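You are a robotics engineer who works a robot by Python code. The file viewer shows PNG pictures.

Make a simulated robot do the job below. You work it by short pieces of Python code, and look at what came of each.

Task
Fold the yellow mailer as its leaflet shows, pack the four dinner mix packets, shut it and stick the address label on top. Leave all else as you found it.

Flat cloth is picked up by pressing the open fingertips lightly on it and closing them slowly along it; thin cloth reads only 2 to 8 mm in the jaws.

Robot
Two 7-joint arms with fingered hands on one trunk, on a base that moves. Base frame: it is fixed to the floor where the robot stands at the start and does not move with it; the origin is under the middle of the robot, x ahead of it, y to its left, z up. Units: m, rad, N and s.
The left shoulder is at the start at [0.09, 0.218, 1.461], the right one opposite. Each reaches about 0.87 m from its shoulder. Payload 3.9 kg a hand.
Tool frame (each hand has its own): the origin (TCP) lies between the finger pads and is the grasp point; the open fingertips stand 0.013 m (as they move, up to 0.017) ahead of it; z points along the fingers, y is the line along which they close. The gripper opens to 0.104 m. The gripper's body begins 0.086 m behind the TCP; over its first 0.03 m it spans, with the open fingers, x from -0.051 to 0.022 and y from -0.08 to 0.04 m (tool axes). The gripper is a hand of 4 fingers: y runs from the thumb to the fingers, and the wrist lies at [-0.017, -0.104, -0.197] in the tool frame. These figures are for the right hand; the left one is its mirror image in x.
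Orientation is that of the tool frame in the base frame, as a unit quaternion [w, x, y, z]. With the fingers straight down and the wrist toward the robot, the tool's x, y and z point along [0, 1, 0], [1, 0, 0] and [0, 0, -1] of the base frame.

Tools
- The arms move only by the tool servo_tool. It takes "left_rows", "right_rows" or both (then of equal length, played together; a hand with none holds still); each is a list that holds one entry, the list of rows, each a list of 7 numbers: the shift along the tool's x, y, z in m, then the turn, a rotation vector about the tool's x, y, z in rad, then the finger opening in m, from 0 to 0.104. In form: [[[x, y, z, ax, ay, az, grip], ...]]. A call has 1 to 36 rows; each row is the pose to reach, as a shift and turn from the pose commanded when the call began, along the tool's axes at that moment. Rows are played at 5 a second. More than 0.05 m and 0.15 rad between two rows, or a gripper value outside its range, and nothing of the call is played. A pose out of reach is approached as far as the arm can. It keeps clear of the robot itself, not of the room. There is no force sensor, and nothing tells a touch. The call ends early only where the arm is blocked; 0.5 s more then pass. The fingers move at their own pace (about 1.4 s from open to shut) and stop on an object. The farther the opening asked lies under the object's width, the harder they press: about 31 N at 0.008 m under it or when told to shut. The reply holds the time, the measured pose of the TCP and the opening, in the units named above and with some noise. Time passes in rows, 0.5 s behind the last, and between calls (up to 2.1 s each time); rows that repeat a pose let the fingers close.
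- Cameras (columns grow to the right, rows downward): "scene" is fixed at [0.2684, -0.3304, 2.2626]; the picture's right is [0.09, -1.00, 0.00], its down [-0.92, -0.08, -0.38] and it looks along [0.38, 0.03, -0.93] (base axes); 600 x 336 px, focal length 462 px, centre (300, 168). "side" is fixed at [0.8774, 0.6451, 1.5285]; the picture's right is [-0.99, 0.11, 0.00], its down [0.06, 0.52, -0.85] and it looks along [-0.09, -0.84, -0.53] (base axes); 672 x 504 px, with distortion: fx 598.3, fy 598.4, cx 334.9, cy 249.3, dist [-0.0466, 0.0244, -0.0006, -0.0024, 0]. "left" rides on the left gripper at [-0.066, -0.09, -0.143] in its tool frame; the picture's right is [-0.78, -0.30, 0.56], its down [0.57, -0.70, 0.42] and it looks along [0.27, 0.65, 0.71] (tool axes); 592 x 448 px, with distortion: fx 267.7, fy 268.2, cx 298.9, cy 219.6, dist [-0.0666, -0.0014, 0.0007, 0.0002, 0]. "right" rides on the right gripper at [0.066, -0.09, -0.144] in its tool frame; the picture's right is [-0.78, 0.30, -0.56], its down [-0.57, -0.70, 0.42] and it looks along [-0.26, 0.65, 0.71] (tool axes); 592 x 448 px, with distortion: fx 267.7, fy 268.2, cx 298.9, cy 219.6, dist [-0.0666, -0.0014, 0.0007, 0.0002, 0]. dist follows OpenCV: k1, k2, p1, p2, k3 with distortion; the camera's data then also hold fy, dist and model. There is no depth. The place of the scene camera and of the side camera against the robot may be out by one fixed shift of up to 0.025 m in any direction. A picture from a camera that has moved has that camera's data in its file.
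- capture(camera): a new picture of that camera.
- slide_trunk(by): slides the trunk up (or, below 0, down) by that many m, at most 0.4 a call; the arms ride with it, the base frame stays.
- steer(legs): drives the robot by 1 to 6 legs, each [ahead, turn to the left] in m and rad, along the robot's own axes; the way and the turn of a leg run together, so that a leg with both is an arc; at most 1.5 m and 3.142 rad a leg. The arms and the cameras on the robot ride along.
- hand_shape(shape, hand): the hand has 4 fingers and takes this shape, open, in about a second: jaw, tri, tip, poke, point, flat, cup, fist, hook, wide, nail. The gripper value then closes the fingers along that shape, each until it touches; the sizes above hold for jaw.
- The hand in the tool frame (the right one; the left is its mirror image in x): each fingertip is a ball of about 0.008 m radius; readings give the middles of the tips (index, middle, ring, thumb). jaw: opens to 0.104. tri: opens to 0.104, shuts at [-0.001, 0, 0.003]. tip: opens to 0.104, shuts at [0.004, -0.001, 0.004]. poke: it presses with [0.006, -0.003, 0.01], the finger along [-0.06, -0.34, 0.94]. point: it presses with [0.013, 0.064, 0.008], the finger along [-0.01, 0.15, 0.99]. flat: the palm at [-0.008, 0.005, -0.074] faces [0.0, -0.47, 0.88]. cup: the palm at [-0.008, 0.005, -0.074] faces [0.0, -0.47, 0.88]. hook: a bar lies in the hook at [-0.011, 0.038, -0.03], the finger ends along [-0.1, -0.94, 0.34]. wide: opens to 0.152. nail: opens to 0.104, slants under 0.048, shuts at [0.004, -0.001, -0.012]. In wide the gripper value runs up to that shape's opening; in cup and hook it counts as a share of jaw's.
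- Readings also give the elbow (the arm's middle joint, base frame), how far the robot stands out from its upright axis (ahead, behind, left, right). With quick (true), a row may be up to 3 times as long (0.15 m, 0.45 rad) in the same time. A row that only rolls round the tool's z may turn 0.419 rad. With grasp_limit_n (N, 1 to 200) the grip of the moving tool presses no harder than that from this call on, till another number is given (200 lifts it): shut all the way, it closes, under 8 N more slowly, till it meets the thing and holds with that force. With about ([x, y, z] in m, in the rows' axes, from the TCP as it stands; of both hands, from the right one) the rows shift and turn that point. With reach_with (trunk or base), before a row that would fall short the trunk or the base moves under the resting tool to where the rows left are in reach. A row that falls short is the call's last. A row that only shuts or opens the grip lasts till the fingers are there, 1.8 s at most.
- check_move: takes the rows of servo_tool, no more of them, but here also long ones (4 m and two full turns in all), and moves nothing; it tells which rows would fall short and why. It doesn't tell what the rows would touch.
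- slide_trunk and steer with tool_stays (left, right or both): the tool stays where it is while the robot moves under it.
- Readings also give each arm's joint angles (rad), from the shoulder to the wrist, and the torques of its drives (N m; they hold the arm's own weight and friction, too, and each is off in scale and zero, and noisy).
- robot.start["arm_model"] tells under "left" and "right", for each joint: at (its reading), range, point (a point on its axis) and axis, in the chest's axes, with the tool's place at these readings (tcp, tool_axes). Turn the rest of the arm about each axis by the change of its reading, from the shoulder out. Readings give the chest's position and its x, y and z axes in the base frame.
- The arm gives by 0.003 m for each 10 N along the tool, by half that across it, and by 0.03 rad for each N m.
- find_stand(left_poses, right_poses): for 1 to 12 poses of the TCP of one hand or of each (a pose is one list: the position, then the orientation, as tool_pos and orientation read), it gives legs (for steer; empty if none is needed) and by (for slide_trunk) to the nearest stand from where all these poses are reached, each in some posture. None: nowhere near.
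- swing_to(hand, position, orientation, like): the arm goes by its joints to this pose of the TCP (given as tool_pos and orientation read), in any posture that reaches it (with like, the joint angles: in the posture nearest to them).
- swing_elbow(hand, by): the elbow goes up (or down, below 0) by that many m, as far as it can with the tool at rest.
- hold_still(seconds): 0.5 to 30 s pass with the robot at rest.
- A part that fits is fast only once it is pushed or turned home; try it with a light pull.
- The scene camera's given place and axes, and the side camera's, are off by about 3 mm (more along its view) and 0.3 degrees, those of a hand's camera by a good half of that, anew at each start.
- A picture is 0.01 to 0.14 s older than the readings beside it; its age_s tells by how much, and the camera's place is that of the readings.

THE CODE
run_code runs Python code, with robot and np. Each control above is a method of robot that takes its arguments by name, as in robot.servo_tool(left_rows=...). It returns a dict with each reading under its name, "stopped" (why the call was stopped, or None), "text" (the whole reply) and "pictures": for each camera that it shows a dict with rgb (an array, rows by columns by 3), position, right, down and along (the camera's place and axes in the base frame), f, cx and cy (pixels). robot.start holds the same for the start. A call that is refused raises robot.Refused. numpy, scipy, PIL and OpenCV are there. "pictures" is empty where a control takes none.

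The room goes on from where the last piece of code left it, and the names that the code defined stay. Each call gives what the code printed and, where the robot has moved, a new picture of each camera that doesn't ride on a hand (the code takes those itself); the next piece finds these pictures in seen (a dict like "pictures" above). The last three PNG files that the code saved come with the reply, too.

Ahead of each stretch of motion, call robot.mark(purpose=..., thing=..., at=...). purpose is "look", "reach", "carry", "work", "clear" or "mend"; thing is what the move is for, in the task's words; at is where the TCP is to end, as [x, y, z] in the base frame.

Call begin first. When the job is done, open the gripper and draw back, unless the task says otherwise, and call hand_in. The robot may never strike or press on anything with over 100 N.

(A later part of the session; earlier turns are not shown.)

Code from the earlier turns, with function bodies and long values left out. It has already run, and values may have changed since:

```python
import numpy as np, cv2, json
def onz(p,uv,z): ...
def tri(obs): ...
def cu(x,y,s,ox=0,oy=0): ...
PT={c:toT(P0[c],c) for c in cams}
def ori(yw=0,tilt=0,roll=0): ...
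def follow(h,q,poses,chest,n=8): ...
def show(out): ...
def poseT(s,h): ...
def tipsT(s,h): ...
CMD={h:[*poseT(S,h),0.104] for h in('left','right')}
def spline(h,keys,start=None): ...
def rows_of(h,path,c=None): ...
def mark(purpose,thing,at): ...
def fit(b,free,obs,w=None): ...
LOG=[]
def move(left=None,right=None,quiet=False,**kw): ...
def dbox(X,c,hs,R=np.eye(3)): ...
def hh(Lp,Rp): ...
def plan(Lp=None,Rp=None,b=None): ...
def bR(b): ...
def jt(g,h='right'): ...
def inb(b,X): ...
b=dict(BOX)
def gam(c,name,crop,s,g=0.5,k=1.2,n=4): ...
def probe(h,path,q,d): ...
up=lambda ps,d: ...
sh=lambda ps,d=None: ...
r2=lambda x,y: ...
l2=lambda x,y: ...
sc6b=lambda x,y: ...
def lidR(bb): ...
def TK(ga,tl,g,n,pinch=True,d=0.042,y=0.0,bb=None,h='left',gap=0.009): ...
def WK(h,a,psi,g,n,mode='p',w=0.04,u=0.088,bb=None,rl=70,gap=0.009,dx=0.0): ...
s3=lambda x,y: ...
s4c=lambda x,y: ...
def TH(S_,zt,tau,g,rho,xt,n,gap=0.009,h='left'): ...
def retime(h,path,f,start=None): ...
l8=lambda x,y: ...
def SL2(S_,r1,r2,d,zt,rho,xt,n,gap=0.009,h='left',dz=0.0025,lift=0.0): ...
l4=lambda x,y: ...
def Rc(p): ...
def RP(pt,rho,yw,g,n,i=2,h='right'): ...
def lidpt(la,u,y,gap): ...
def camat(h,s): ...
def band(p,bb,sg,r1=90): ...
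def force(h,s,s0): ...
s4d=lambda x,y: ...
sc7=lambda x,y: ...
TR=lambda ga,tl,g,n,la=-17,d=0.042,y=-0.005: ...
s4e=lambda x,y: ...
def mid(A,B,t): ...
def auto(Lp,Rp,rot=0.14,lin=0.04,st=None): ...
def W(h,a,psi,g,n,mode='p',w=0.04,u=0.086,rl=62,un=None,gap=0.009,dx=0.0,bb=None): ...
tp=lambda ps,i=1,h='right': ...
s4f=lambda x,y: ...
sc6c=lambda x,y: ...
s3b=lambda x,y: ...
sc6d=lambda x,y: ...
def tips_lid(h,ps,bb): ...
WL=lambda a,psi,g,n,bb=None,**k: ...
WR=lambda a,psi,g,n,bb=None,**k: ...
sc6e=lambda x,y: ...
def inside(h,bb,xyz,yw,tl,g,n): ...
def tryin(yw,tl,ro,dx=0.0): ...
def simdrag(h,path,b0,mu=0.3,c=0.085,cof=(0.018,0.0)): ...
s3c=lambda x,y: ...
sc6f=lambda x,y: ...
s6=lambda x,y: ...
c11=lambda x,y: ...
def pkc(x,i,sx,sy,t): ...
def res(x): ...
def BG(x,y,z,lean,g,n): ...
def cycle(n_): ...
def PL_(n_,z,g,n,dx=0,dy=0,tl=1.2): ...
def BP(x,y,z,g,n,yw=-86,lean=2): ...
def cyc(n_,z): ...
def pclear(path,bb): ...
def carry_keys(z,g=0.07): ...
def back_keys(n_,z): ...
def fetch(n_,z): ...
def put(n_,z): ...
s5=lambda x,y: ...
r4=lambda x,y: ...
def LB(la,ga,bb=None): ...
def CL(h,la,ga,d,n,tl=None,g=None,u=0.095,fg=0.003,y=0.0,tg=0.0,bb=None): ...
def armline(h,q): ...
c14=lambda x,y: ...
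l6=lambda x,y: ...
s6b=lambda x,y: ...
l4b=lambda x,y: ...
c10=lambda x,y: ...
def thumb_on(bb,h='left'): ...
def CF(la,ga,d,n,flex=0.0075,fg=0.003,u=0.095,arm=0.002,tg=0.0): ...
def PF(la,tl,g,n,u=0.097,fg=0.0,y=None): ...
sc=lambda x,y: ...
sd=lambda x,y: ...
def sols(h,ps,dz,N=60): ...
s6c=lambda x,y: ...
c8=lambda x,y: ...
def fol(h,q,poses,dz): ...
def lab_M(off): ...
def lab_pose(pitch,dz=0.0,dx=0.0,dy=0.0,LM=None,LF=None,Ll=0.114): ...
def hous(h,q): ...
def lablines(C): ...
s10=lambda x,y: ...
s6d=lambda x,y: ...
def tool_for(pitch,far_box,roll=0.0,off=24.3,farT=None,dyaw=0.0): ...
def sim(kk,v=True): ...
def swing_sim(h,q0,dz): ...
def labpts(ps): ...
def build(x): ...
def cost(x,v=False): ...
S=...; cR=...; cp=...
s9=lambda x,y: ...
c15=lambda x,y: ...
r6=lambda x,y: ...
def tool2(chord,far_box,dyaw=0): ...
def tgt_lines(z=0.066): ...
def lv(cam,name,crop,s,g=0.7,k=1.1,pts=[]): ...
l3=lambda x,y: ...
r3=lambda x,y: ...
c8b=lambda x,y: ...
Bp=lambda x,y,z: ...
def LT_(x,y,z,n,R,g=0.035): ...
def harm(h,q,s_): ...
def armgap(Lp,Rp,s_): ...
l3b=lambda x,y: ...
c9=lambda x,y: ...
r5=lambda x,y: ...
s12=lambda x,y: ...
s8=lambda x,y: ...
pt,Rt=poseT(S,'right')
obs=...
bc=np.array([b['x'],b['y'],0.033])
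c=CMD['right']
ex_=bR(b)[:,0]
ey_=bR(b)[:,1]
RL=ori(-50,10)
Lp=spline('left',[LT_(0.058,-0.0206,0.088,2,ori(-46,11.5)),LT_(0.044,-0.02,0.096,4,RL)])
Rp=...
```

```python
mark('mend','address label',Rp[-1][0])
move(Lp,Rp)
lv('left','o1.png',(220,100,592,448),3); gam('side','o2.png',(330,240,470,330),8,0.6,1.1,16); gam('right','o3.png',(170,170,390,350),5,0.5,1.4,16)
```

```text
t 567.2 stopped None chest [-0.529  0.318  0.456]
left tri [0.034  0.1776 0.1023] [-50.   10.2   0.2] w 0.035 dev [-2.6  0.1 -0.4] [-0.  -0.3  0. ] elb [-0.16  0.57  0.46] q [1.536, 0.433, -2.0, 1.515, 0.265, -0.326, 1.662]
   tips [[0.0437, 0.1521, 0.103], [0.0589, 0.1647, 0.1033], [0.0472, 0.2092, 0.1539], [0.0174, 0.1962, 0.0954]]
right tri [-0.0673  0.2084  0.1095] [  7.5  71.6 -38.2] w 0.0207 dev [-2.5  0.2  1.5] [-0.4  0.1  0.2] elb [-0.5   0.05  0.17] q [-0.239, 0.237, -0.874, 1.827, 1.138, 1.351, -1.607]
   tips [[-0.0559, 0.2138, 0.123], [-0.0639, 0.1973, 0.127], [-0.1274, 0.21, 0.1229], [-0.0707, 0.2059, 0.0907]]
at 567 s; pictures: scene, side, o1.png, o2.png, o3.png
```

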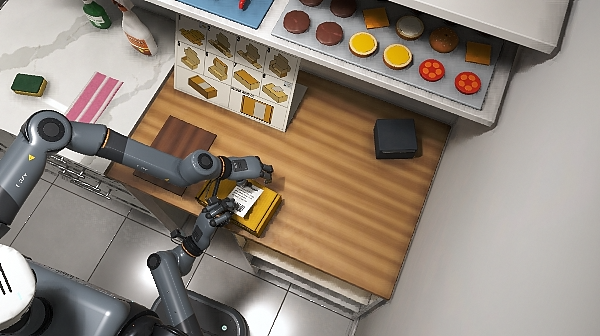

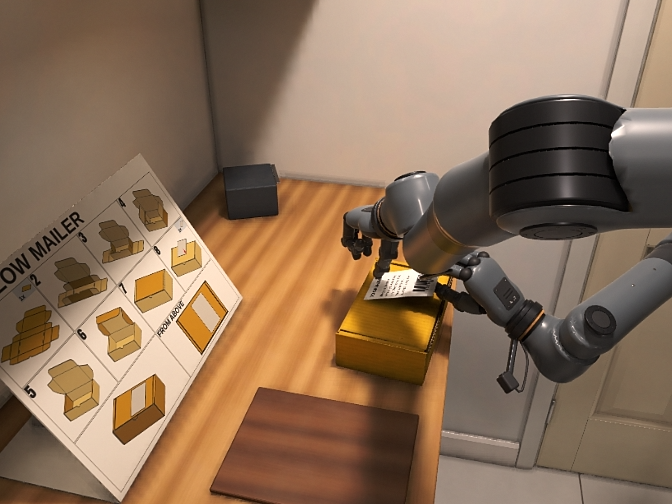

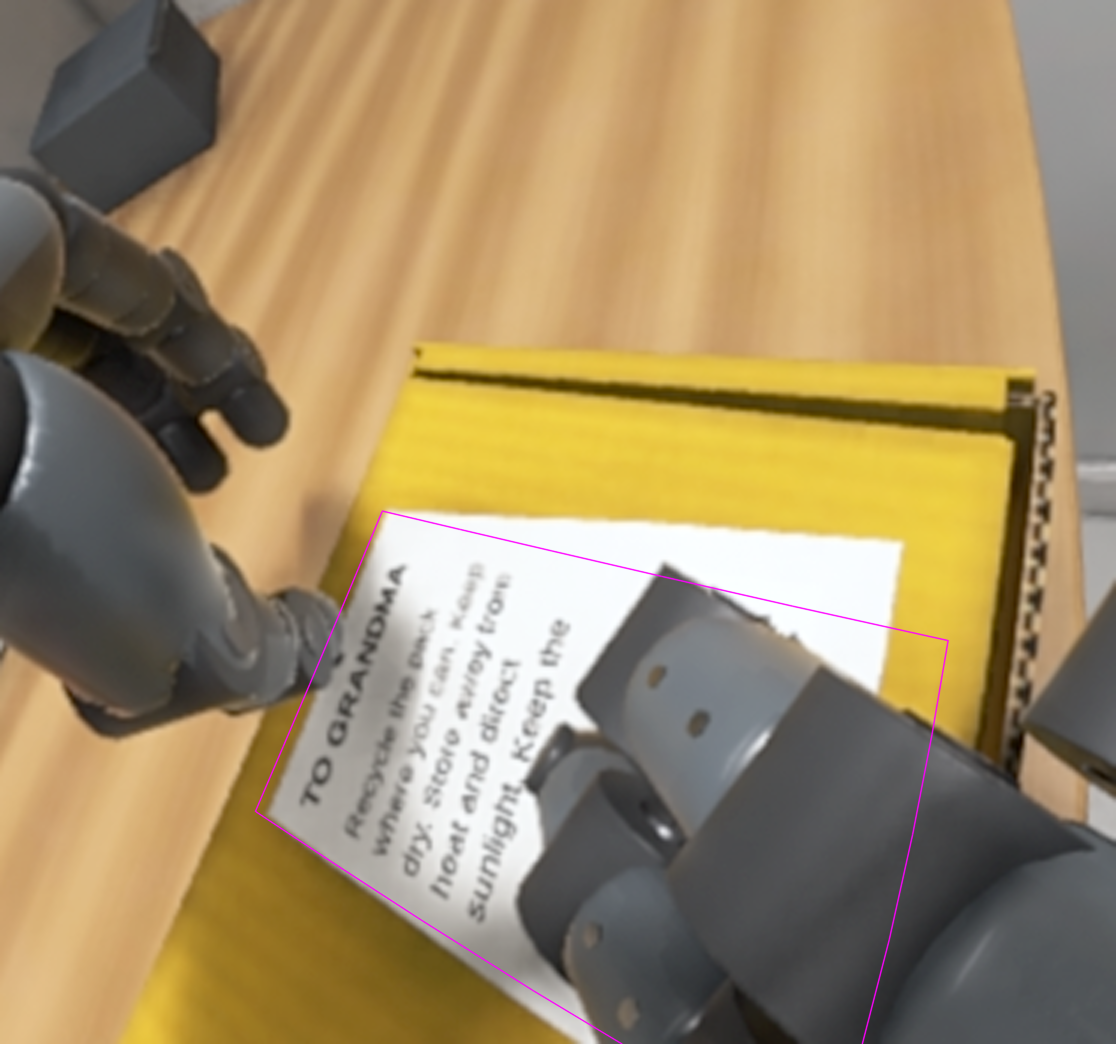

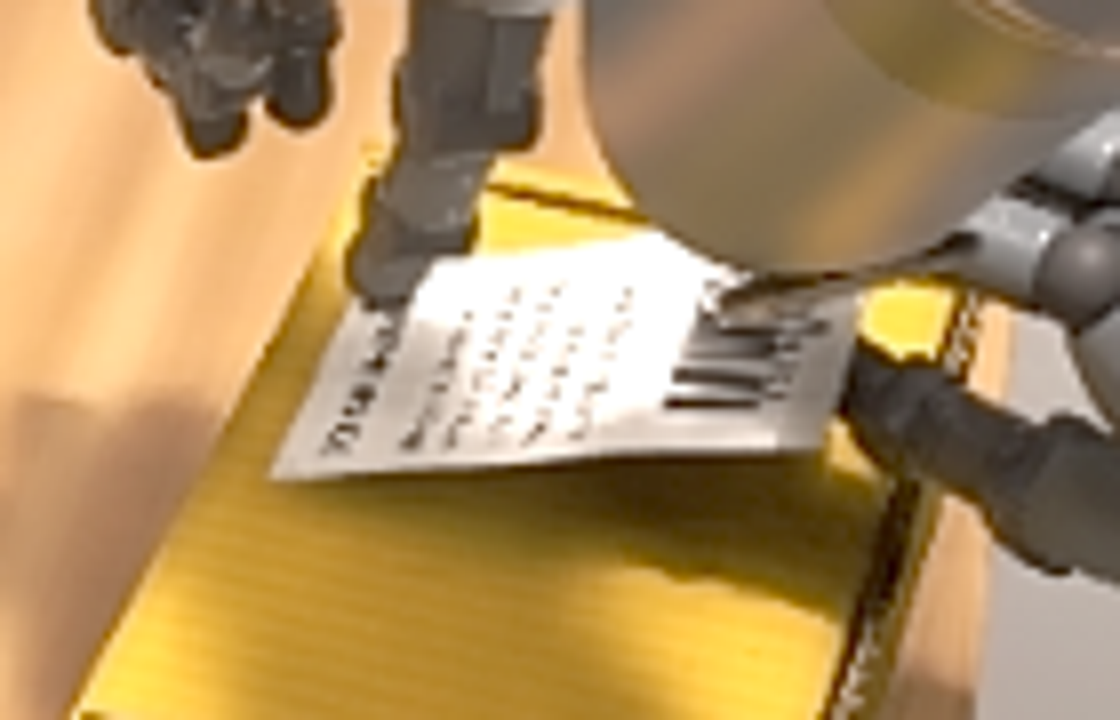

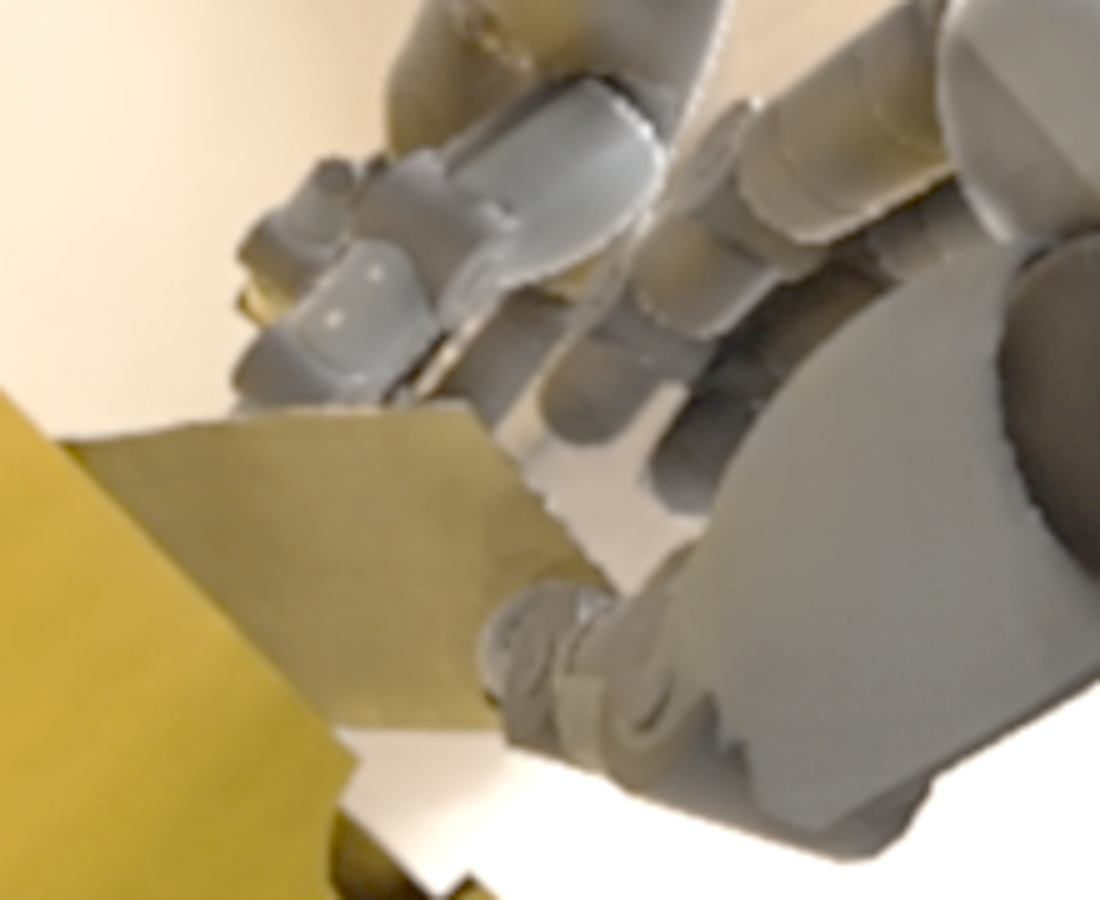

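```python
c=CMD['right']; Radv=(c[0]+0.006*ex_,c[1],0.02)
for yw,tl in[(-50,10),(-60,10),(-70,10),(-80,10),(-95,10),(-60,3),(-75,18)]:
    R_=ori(yw,tl); k=LT_(0.028,-0.02,0.072,1,R_); print(yw,tl,end=''); hh([k],[Radv]); 
    o=follow('left',np.array(S['left_joint angles']),[k[:2]],(cp,cR),8); show(o)
    print('    finger tips',[inb(b,k[0]+R_@t).round(3).tolist() for t in jt(0.035,'left')[:2]])
```

```text
-50 10  hand-hand (np.float64(0.012), 'tp', 'itip', 0)
  q [ 1.46  0.43 -1.98  1.51  0.2  -0.35  1.67] err 0.000 elb [-0.16  0.57  0.44] wr [-0.05  0.29  0.25] ymin 0.26 marg 0.58 j3
    finger tips [[0.059, -0.061, 0.079], [0.072, -0.047, 0.079]]
-60 10  hand-hand (np.float64(0.016), 'tp', 'itip', 0)
  q [ 1.47  0.43 -2.    1.45  0.18 -0.16  1.58] err 0.000 elb [-0.16  0.57  0.44] wr [-0.04  0.3   0.25] ymin 0.26 marg 0.57 j3
    finger tips [[0.051, -0.066, 0.079], [0.067, -0.054, 0.079]]
-70 10  hand-hand (np.float64(0.02), 'tp', 'itip', 0)
  q [ 1.48  0.41 -2.02  1.38  0.16  0.03  1.49] err 0.000 elb [-0.16  0.57  0.44] wr [-0.02  0.31  0.25] ymin 0.26 marg 0.55 j3
    finger tips [[0.043, -0.069, 0.079], [0.06, -0.06, 0.079]]
-80 10  hand-hand (np.float64(0.024), 'tp', 'itip', 0)
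  q [ 1.5   0.38 -2.05  1.29  0.15  0.23  1.41] err 0.000 elb [-0.16  0.56  0.44] wr [0.   0.31 0.25] ymin 0.26 marg 0.52 j3
    finger tips [[0.034, -0.071, 0.079], [0.053, -0.065, 0.079]]
-95 10  hand-hand (np.float64(0.03), 'tp', 'itip', 0)
  q [ 1.51  0.3  -2.1   1.11  0.13  0.54  1.31] err 0.000 elb [-0.16  0.54  0.44] wr [0.03 0.31 0.25] ymin 0.27 marg 0.47 j3
    finger tips [[0.021, -0.071, 0.079], [0.04, -0.07, 0.079]]
-60 3  hand-hand (np.float64(0.02), 'tp', 'itip', 0)
  q [ 1.66  0.31 -2.18  1.42  0.42 -0.1   1.59] err 0.000 elb [-0.16  0.53  0.48] wr [-0.03  0.28  0.27] ymin 0.25 marg 0.39 j3
    finger tips [[0.051, -0.066, 0.073], [0.067, -0.054, 0.073]]
-75 18  hand-hand (np.float64(0.021), 'tp', 'itip', 0)
  q [ 1.27  0.48 -1.82  1.34 -0.03  0.14  1.39] err 0.000 elb [-0.18  0.6   0.39] wr [-0.01  0.33  0.24] ymin 0.27 marg 0.75 j3
    finger tips [[0.038, -0.069, 0.086], [0.056, -0.062, 0.086]]
at 567 s; pictures: none, as the robot has not moved
```

```python
RL=ori(-62,8)
Lp=spline('left',[LT_(0.031,-0.02,0.086,3,RL),LT_(0.030,-0.02,0.074,3,RL),LT_(0.030,-0.02,0.0682,2,RL)]); Lp+=[Lp[-1]]*2
Rp=spline('right',[(c[0]+0.001*ex_,c[1],0.02,3),(c[0]+0.0068*ex_,c[1],0.02,3)])
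hh(Lp,Rp); print(robot.check_move(left_rows=[rows_of('left',Lp)],right_rows=[rows_of('right',Rp+[Rp[-1]]*4)])['text'][:25])
mark('work','address label',Lp[-1][0])
move(Lp,Rp)
lv('left','o1.png',(220,100,592,448),3); gam('side','o2.png',(330,240,470,330),8,0.6,1.1,16); gam('right','o3.png',(170,170,390,350),5,0.5,1.4,16)
```

```text
hand-hand (np.float64(0.018), 'tp', 'itip', 9)
every row is in reach
lef
t 570.4 stopped None chest [-0.529  0.319  0.458]
left tri [0.0166 0.1767 0.0799] [-62.    7.7   0.3] w 0.0358 dev [-2.   0.8  5.8] [ 0.4 -0.1  0.1] elb [-0.16  0.56  0.45] q [1.541, 0.391, -2.061, 1.431, 0.272, -0.113, 1.545]
   tips [[0.0207, 0.1498, 0.0795], [0.0383, 0.159, 0.0798], [0.037, 0.2029, 0.1322], [0.004, 0.1987, 0.074]]
right tri [-0.0598  0.2061  0.11  ] [  7.8  71.6 -38.7] w 0.0206 dev [-1.8 -1.3  2. ] [-0.6  0.   0.1] elb [-0.5   0.05  0.17] q [-0.222, 0.23, -0.859, 1.812, 1.148, 1.339, -1.604]
   tips [[-0.0485, 0.2115, 0.1235], [-0.0565, 0.1951, 0.1275], [-0.12, 0.2079, 0.1233], [-0.0633, 0.2036, 0.0912]]
at 570 s; pictures: scene, side, o1.png, o2.png, o3.png
```

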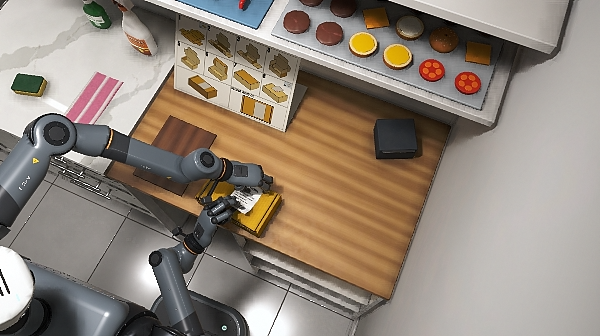

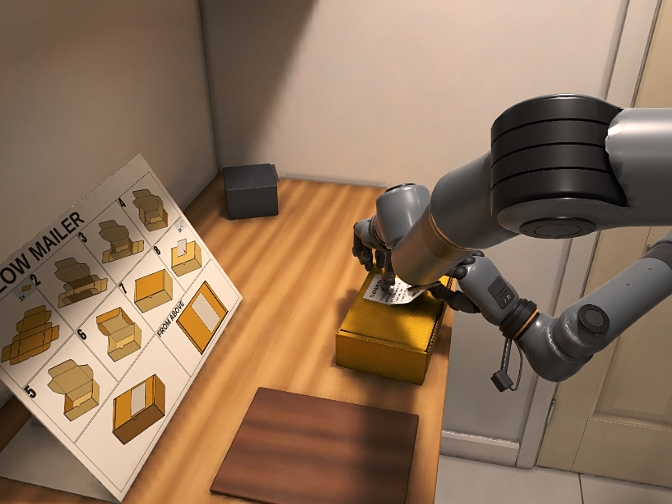

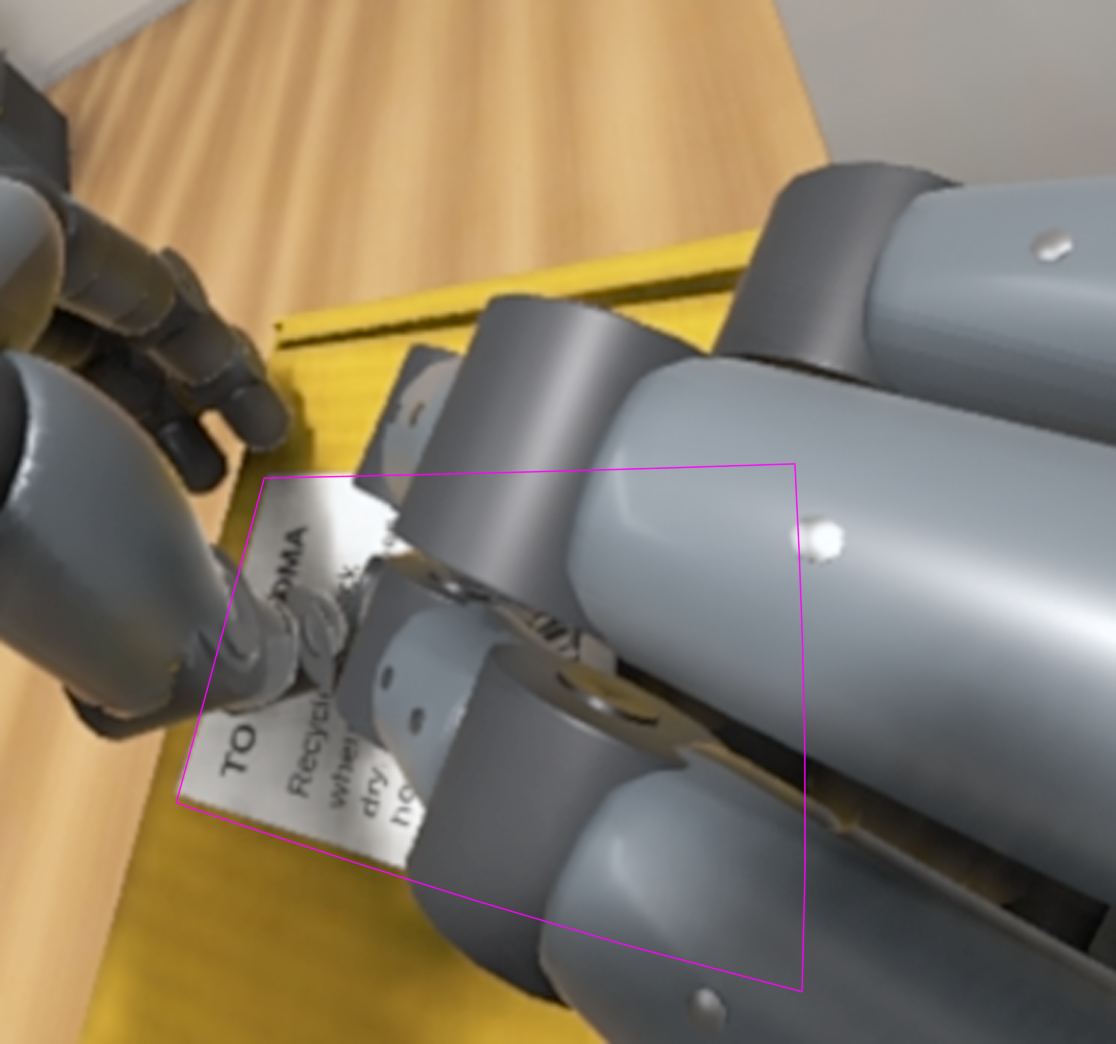

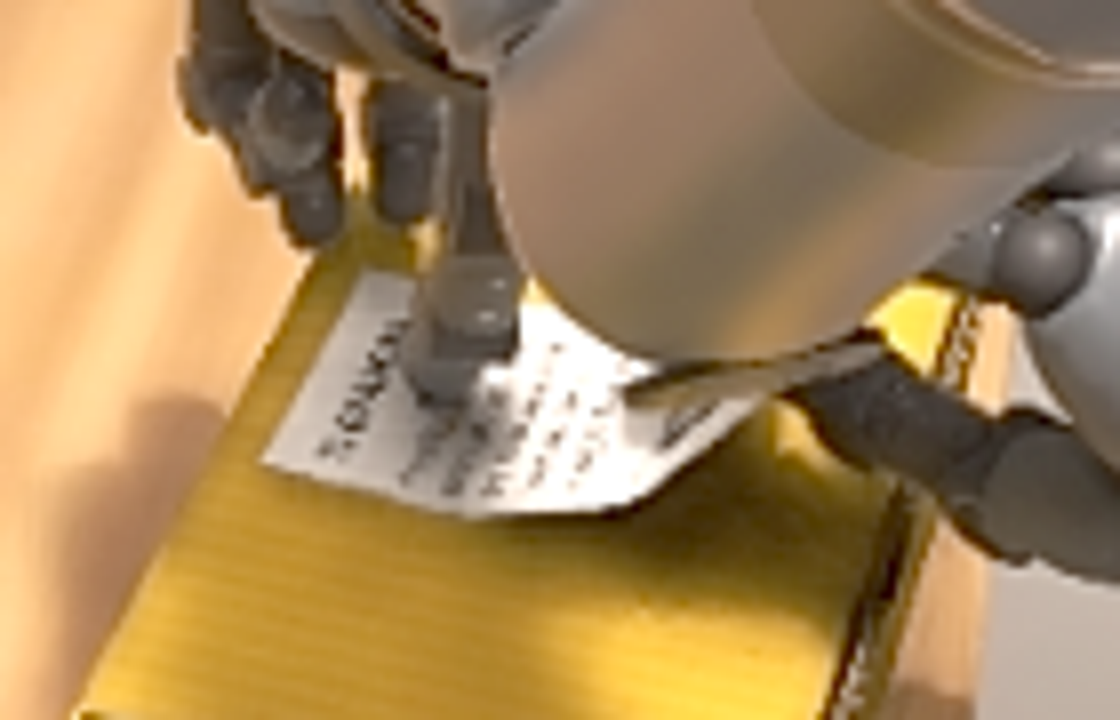

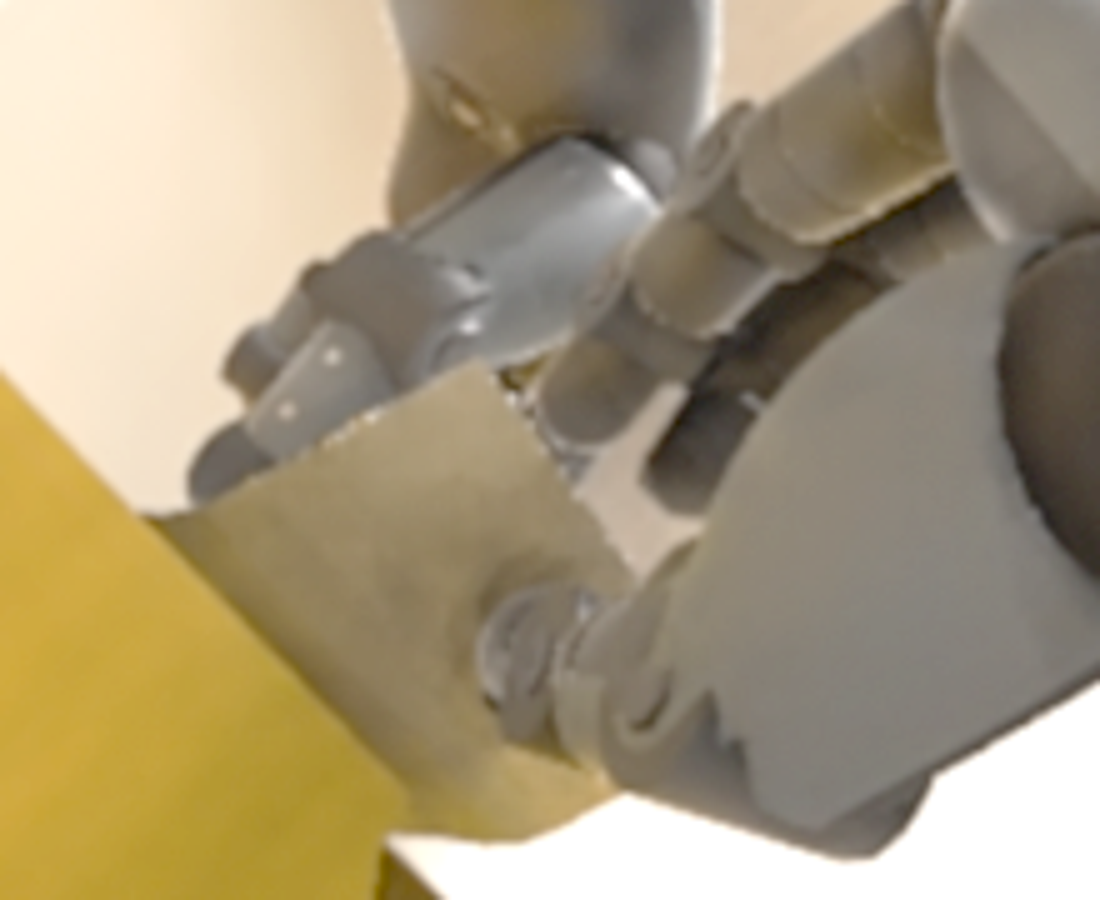

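```python
c=CMD['right']
Rp=spline('right',[(c[0]-0.011*ex_,c[1],0.02,3)])
mark('clear','address label',Rp[-1][0])
move(None,Rp)
lv('left','o1.png',(220,100,592,448),3); gam('side','o2.png',(330,240,470,330),8,0.6,1.1,16); gam('right','o3.png',(170,170,390,350),5,0.5,1.4,16)
```

```text
t 571.5 stopped None chest [-0.529  0.318  0.457]
left tri [0.019  0.175  0.0807] [-62.1   7.6   0.2] w 0.0358 dev [ 0.4 -0.9  6.6] [ 0.4  0.  -0.1] elb [-0.16  0.56  0.46] q [1.545, 0.391, -2.063, 1.431, 0.274, -0.112, 1.546]
   tips [[0.023, 0.1481, 0.0803], [0.0406, 0.1572, 0.0806], [0.0395, 0.2011, 0.133], [0.0063, 0.1968, 0.0743]]
right tri [-0.0673  0.2067  0.1084] [  8.   71.7 -38.7] w 0.0188 dev [ 1.6 -2.   0.4] [-0.5 -0.1  0.3] elb [-0.5   0.05  0.18] q [-0.241, 0.237, -0.871, 1.822, 1.133, 1.347, -1.599]
   tips [[-0.056, 0.2121, 0.1219], [-0.064, 0.1957, 0.1259], [-0.1275, 0.2082, 0.1216], [-0.0697, 0.2054, 0.0868]]
at 572 s; pictures: scene, side, o1.png, o2.png, o3.png
```

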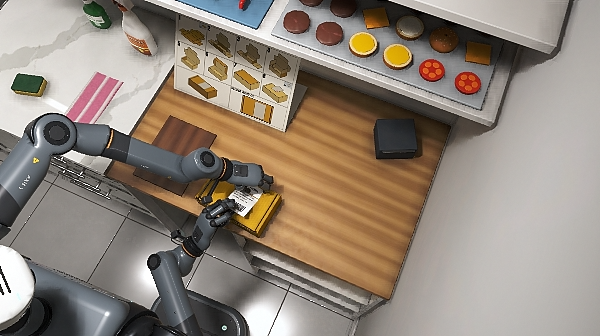

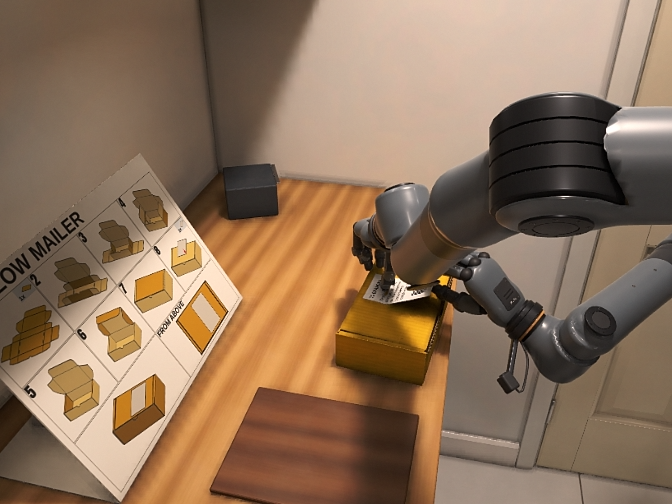

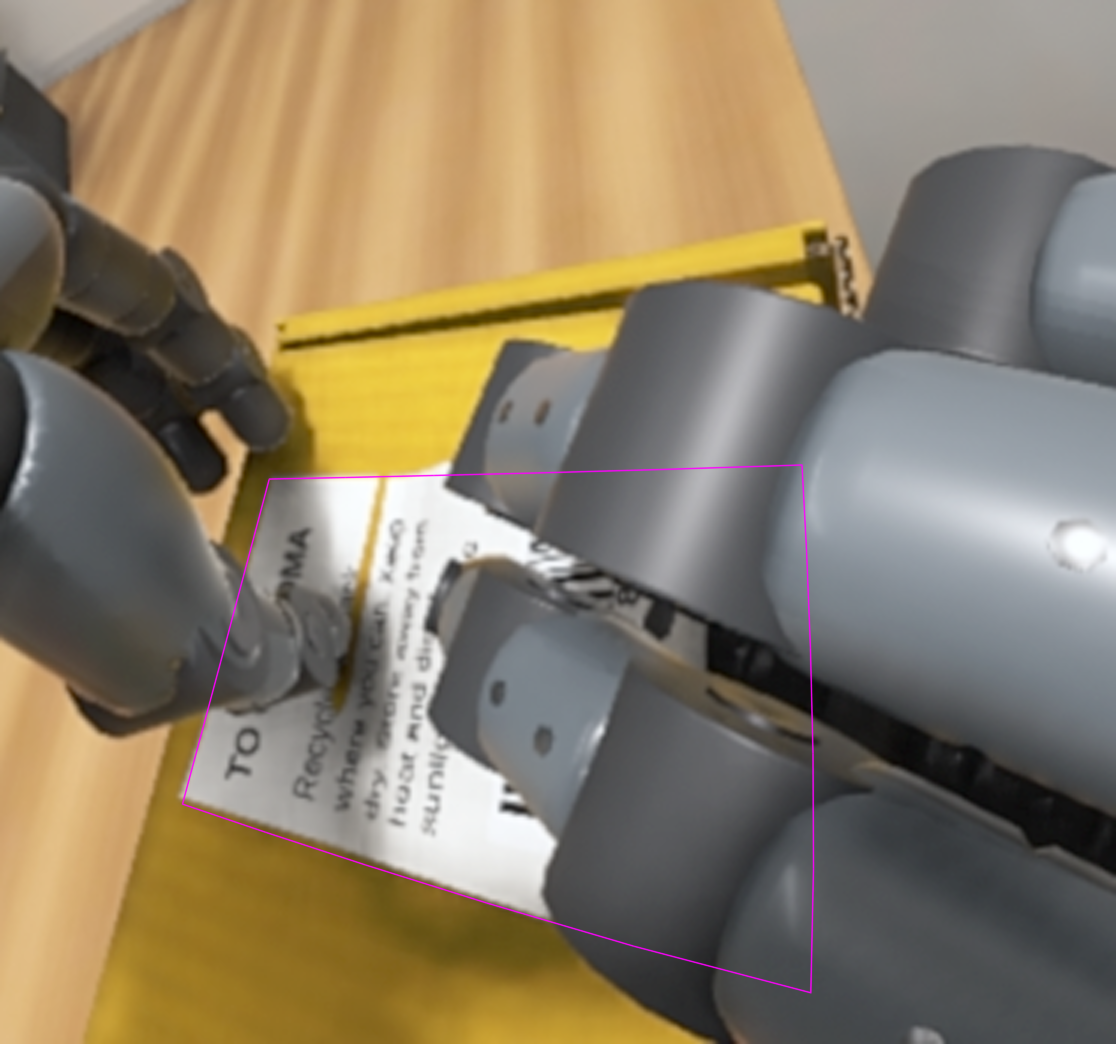

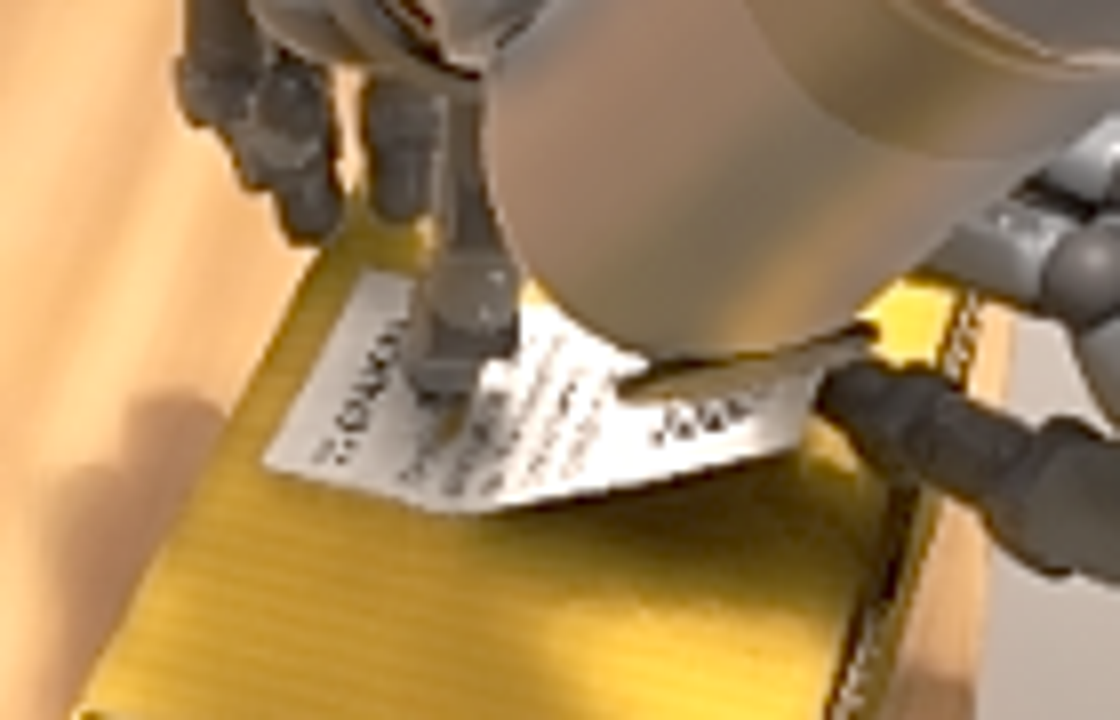

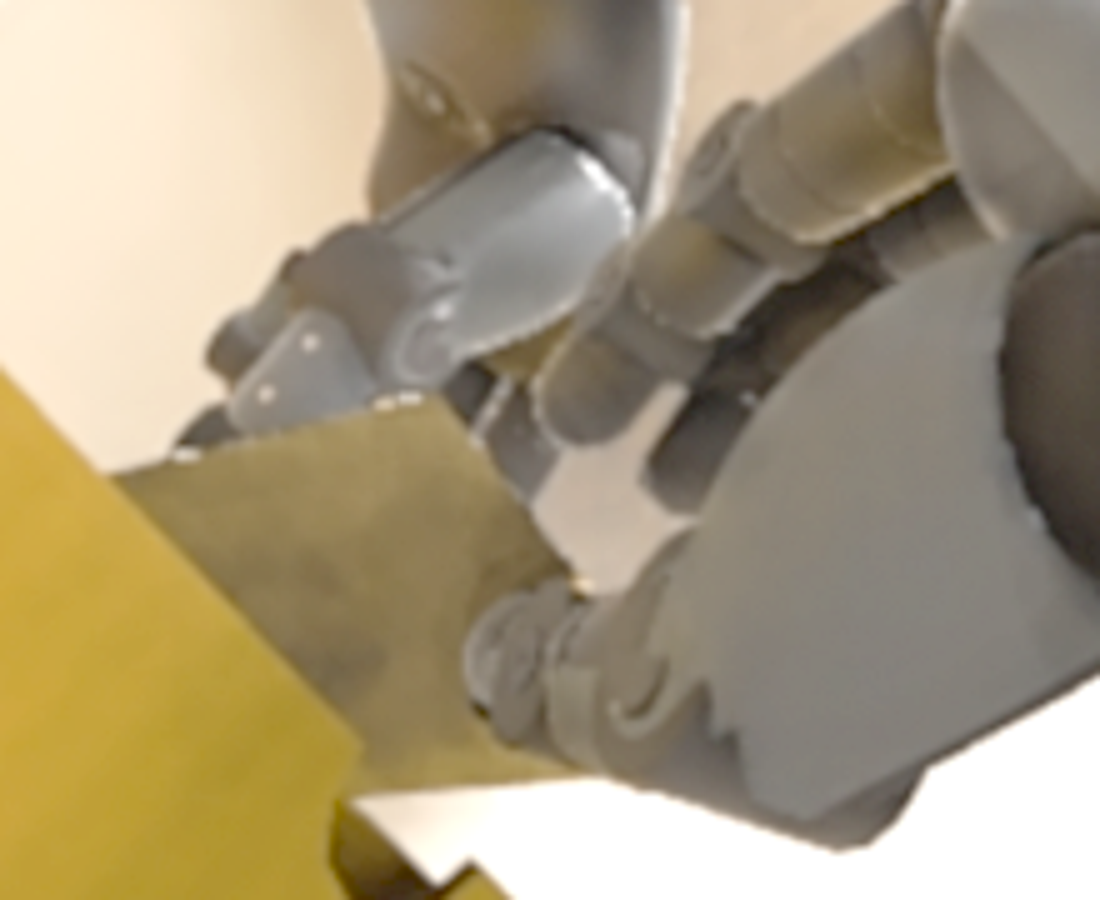

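```python
print(S['right_fingertips'],S['right_joint torques'],LOG[-2][0]['right_fingertips'],LOG[-2][0]['right_joint torques'])
c=CMD['right']
Lp=spline('left',[LT_(0.0315,-0.02,0.0655,2,RL)])
Rp=spline('right',[(c[0],c[1],0.02,1),(c[0]-0.013*ex_+[0,0,-0.002],c[1],0.02,5)])
mark('clear','address label',Rp[-1][0])
move(Lp,Rp); print(S['right_fingertips'],S['right_joint torques'],S['left_joint torques'])
lv('left','o1.png',(220,100,592,448),3); gam('side','o2.png',(330,240,470,330),8,0.6,1.1,16); gam('right','o3.png',(170,170,390,350),5,0.5,1.4,16)
```

```text
[[0.0074, 0.0166, 0.0032], [-0.0113, 0.0172, 0.0041], [-0.0301, -0.0061, -0.0534], [0.002, -0.0213, 0.004]] [1.93, -3.89, -0.73, 7.81, -1.33, 0.88, -0.11] [[0.0074, 0.0166, 0.0032], [-0.0113, 0.0172, 0.0041], [-0.0301, -0.0061, -0.0534], [-0.0001, -0.019, 0.0031]] [3.63, -4.74, 0.35, 6.58, -1.01, 0.27, -0.01]
t 574.0 stopped None chest [-0.531  0.32   0.458]
left tri [0.0174 0.1752 0.0812] [-62.    7.6   0.2] w 0.0349 dev [-2.7 -0.5  9.8] [0.4 0.  0.1] elb [-0.16  0.56  0.46] q [1.546, 0.384, -2.068, 1.422, 0.281, -0.106, 1.548]
   tips [[0.0215, 0.1483, 0.0808], [0.0391, 0.1575, 0.0811], [0.0379, 0.2014, 0.1335], [0.0056, 0.1973, 0.075]]
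right tri [-0.081   0.2086  0.1089] [  7.8  71.7 -38.5] w 0.0193 dev [ 0.9 -1.6  2.9] [-0.5 -0.   0.3] elb [-0.51  0.05  0.18] q [-0.257, 0.25, -0.897, 1.833, 1.126, 1.375, -1.602]
   tips [[-0.0696, 0.214, 0.1224], [-0.0777, 0.1975, 0.1264], [-0.1411, 0.2101, 0.1221], [-0.0839, 0.2065, 0.09]]
[[0.0074, 0.0166, 0.0032], [-0.0113, 0.0172, 0.0041], [-0.0301, -0.0061, -0.0534], [0.0005, -0.019, 0.0033]] [2.83, -4.89, 0.24, 7.17, -0.92, 0.09, -0.07] [11.5, 2.34, 0.69, -2.19, -0.11, -0.55, -0.43]
at 574 s; pictures: scene, side, o1.png, o2.png, o3.png
```

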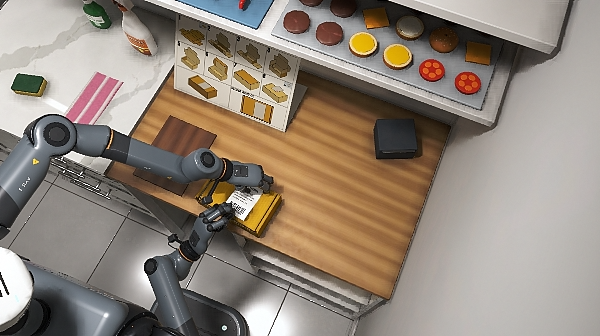

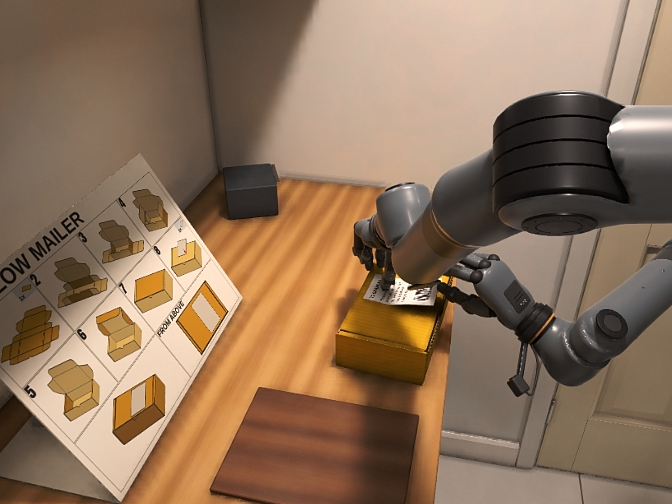

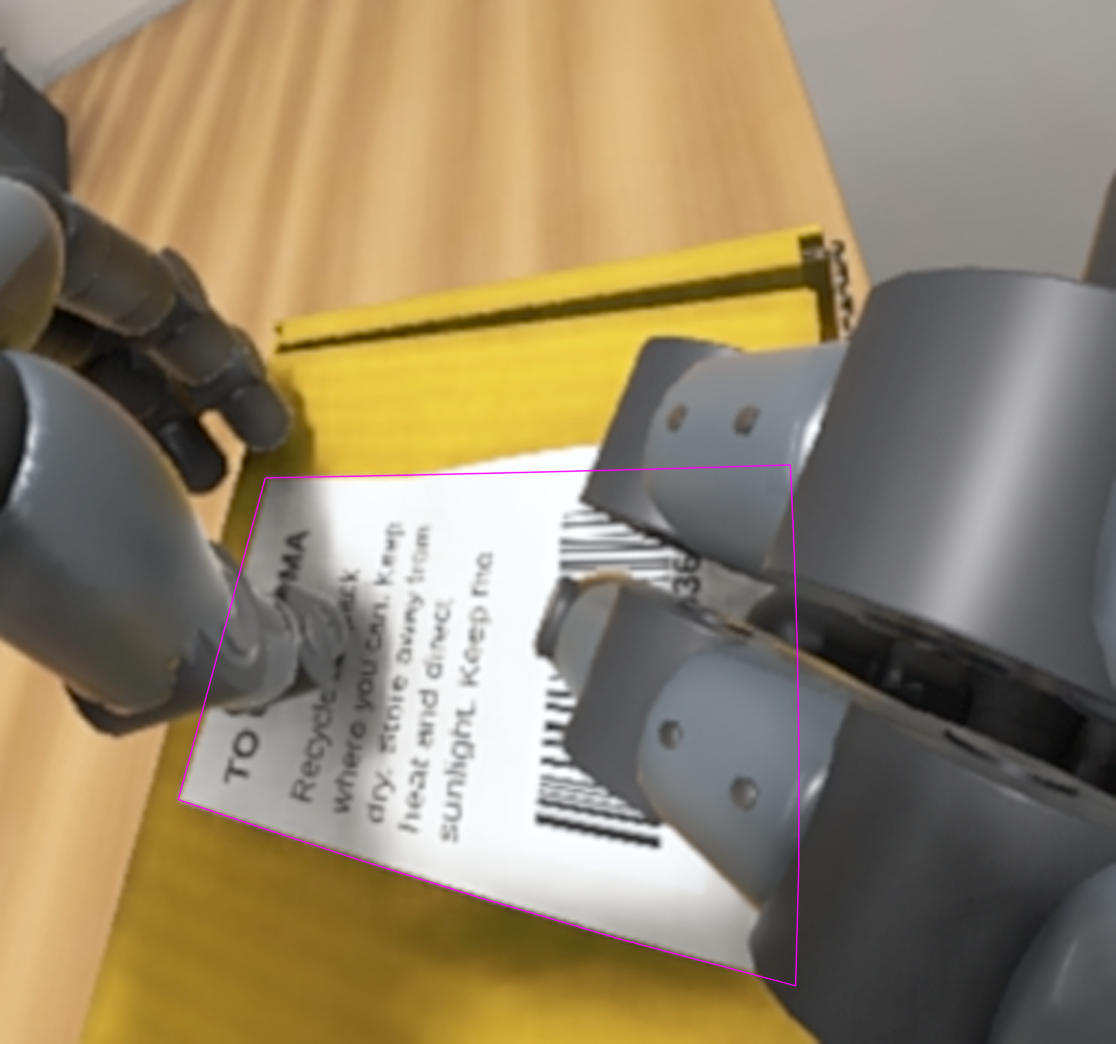

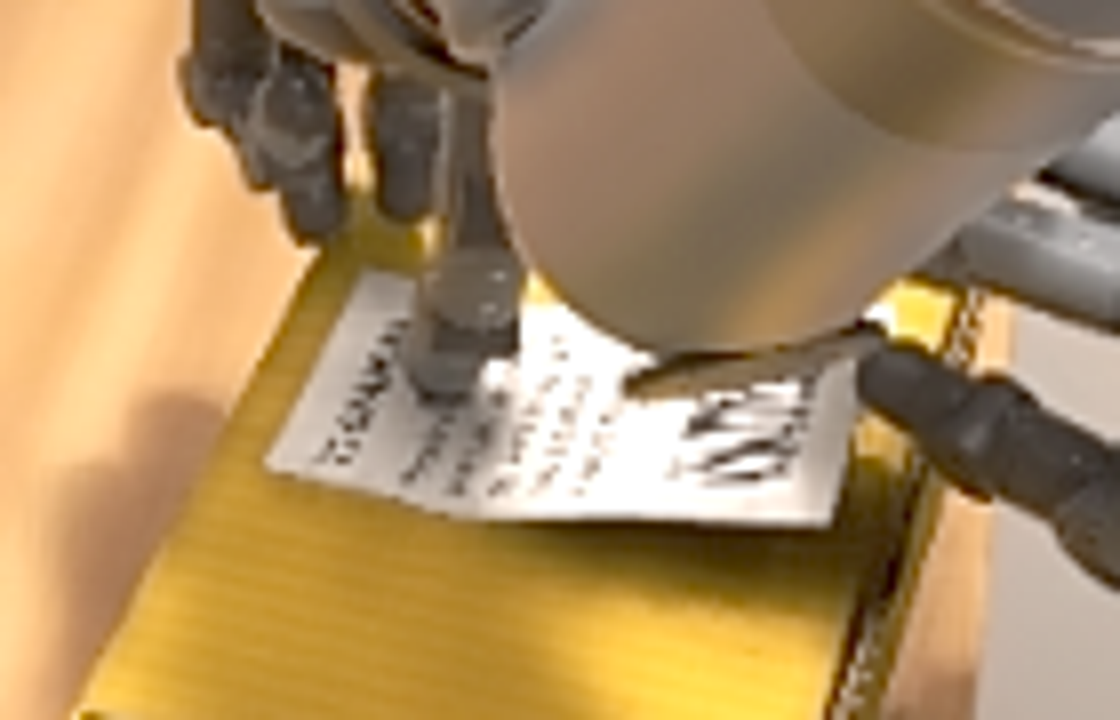

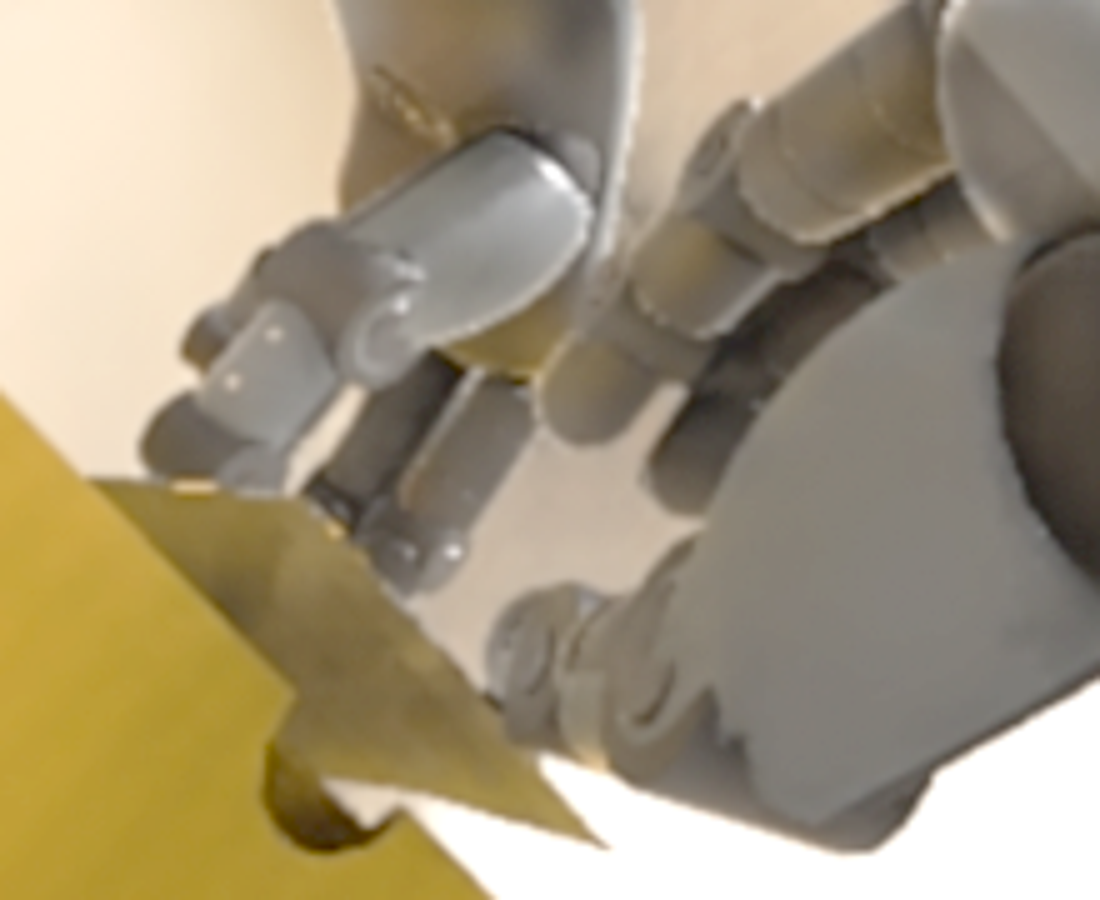

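```python
print(force('left',S,LOG[-4][0]))
c=CMD['right']; REST=(np.array([-0.03,-0.05,0.17]),ori(5,58))
Rp=spline('right',[(c[0]-0.03*ex_+[0,0,0.002],c[1],0.03,3),(np.array([-0.11,0.10,0.125]),mid(c[1],REST[1],0.45),0.05,5),REST+(0.07,6)])
Lp=spline('left',[LT_(0.031,-0.02,0.069,4,RL),LT_(0.028,-0.02,0.083,2,RL),LT_(0.004,-0.02,0.085,2,RL),LT_(0.002,-0.02,0.0675,3,RL),LT_(0.002,-0.02,0.0675,3,RL)])
plan(Lp,Rp,b); armgap(Lp,Rp,-1)
for o in follow('right',np.array(S['right_joint angles']),[p[:2] for p in Rp],(cp,cR),2)[1::2]:
    A_,ra=harm('right',o['q'],1); print(o['q'].round(2),o['P'][3].round(2),o['P'][5].round(2),hous('right',o['q'])['z'],(dbox(A_,bc,(0.071,0.11,0.033),bR(b))-ra).min().round(3))
```

```text
[  5.8  -2.7 -18.8]
left n 14 steps [0.012 0.   ]
  err 0.000 ymin 0.26 marg 0.50
  q [ 1.49  0.43 -2.03  1.52  0.21 -0.19  1.55] err 0.000 elb [-0.16  0.57  0.45] wr [-0.06  0.3   0.25] ymin 0.27 marg 0.54 j3
right n 14 steps [0.039 0.08 ]
  err 0.000 ymin -0.18 marg 0.18
  q [-0.61  1.31 -0.17  2.19  1.71  0.73 -0.67] err 0.000 elb [-0.52 -0.18  0.39] wr [-0.25 -0.09  0.19] ymin -0.18 marg 0.32 j4
every row is in reach
left 
  left near: B -2mm(mtip@0), lid -7mm(ttip@0)
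  right near: F 14mm(ttip@0), lid 18mm(ttip@0), tuck 18mm(ttip@0)
  hand-hand (np.float64(0.022), 'cam', 'ipip', 0)
left forearm-right, left hand-right forearm, left forearm-box [0.068 0.182 0.099]
[-0.3   0.26 -0.94  1.86  1.09  1.41 -1.6 ] [-0.52  0.05  0.18] [-0.31  0.3   0.06] 0.003 0.203
[-0.33  0.3  -0.94  1.91  1.09  1.39 -1.6 ] [-0.53  0.04  0.18] [-0.31  0.29  0.07] 0.008 0.212
[-0.42  0.51 -0.85  2.11  1.22  1.25 -1.51] [-0.55 -0.02  0.21] [-0.32  0.22  0.09] 0.029 0.215
[-0.52  0.75 -0.69  2.27  1.39  1.11 -1.36] [-0.57 -0.08  0.26] [-0.33  0.13  0.11] 0.052 0.217
[-0.59  1.   -0.46  2.34  1.59  0.96 -1.15] [-0.56 -0.14  0.32] [-0.31  0.05  0.14] 0.08 0.212
[-0.63  1.23 -0.22  2.27  1.72  0.8  -0.85] [-0.53 -0.17  0.37] [-0.27 -0.04  0.17] 0.111 0.221
[-0.63  1.32 -0.16  2.2   1.71  0.73 -0.67] [-0.52 -0.18  0.39] [-0.25 -0.09  0.19] 0.126 0.231
at 574 s; pictures: scene, side
```

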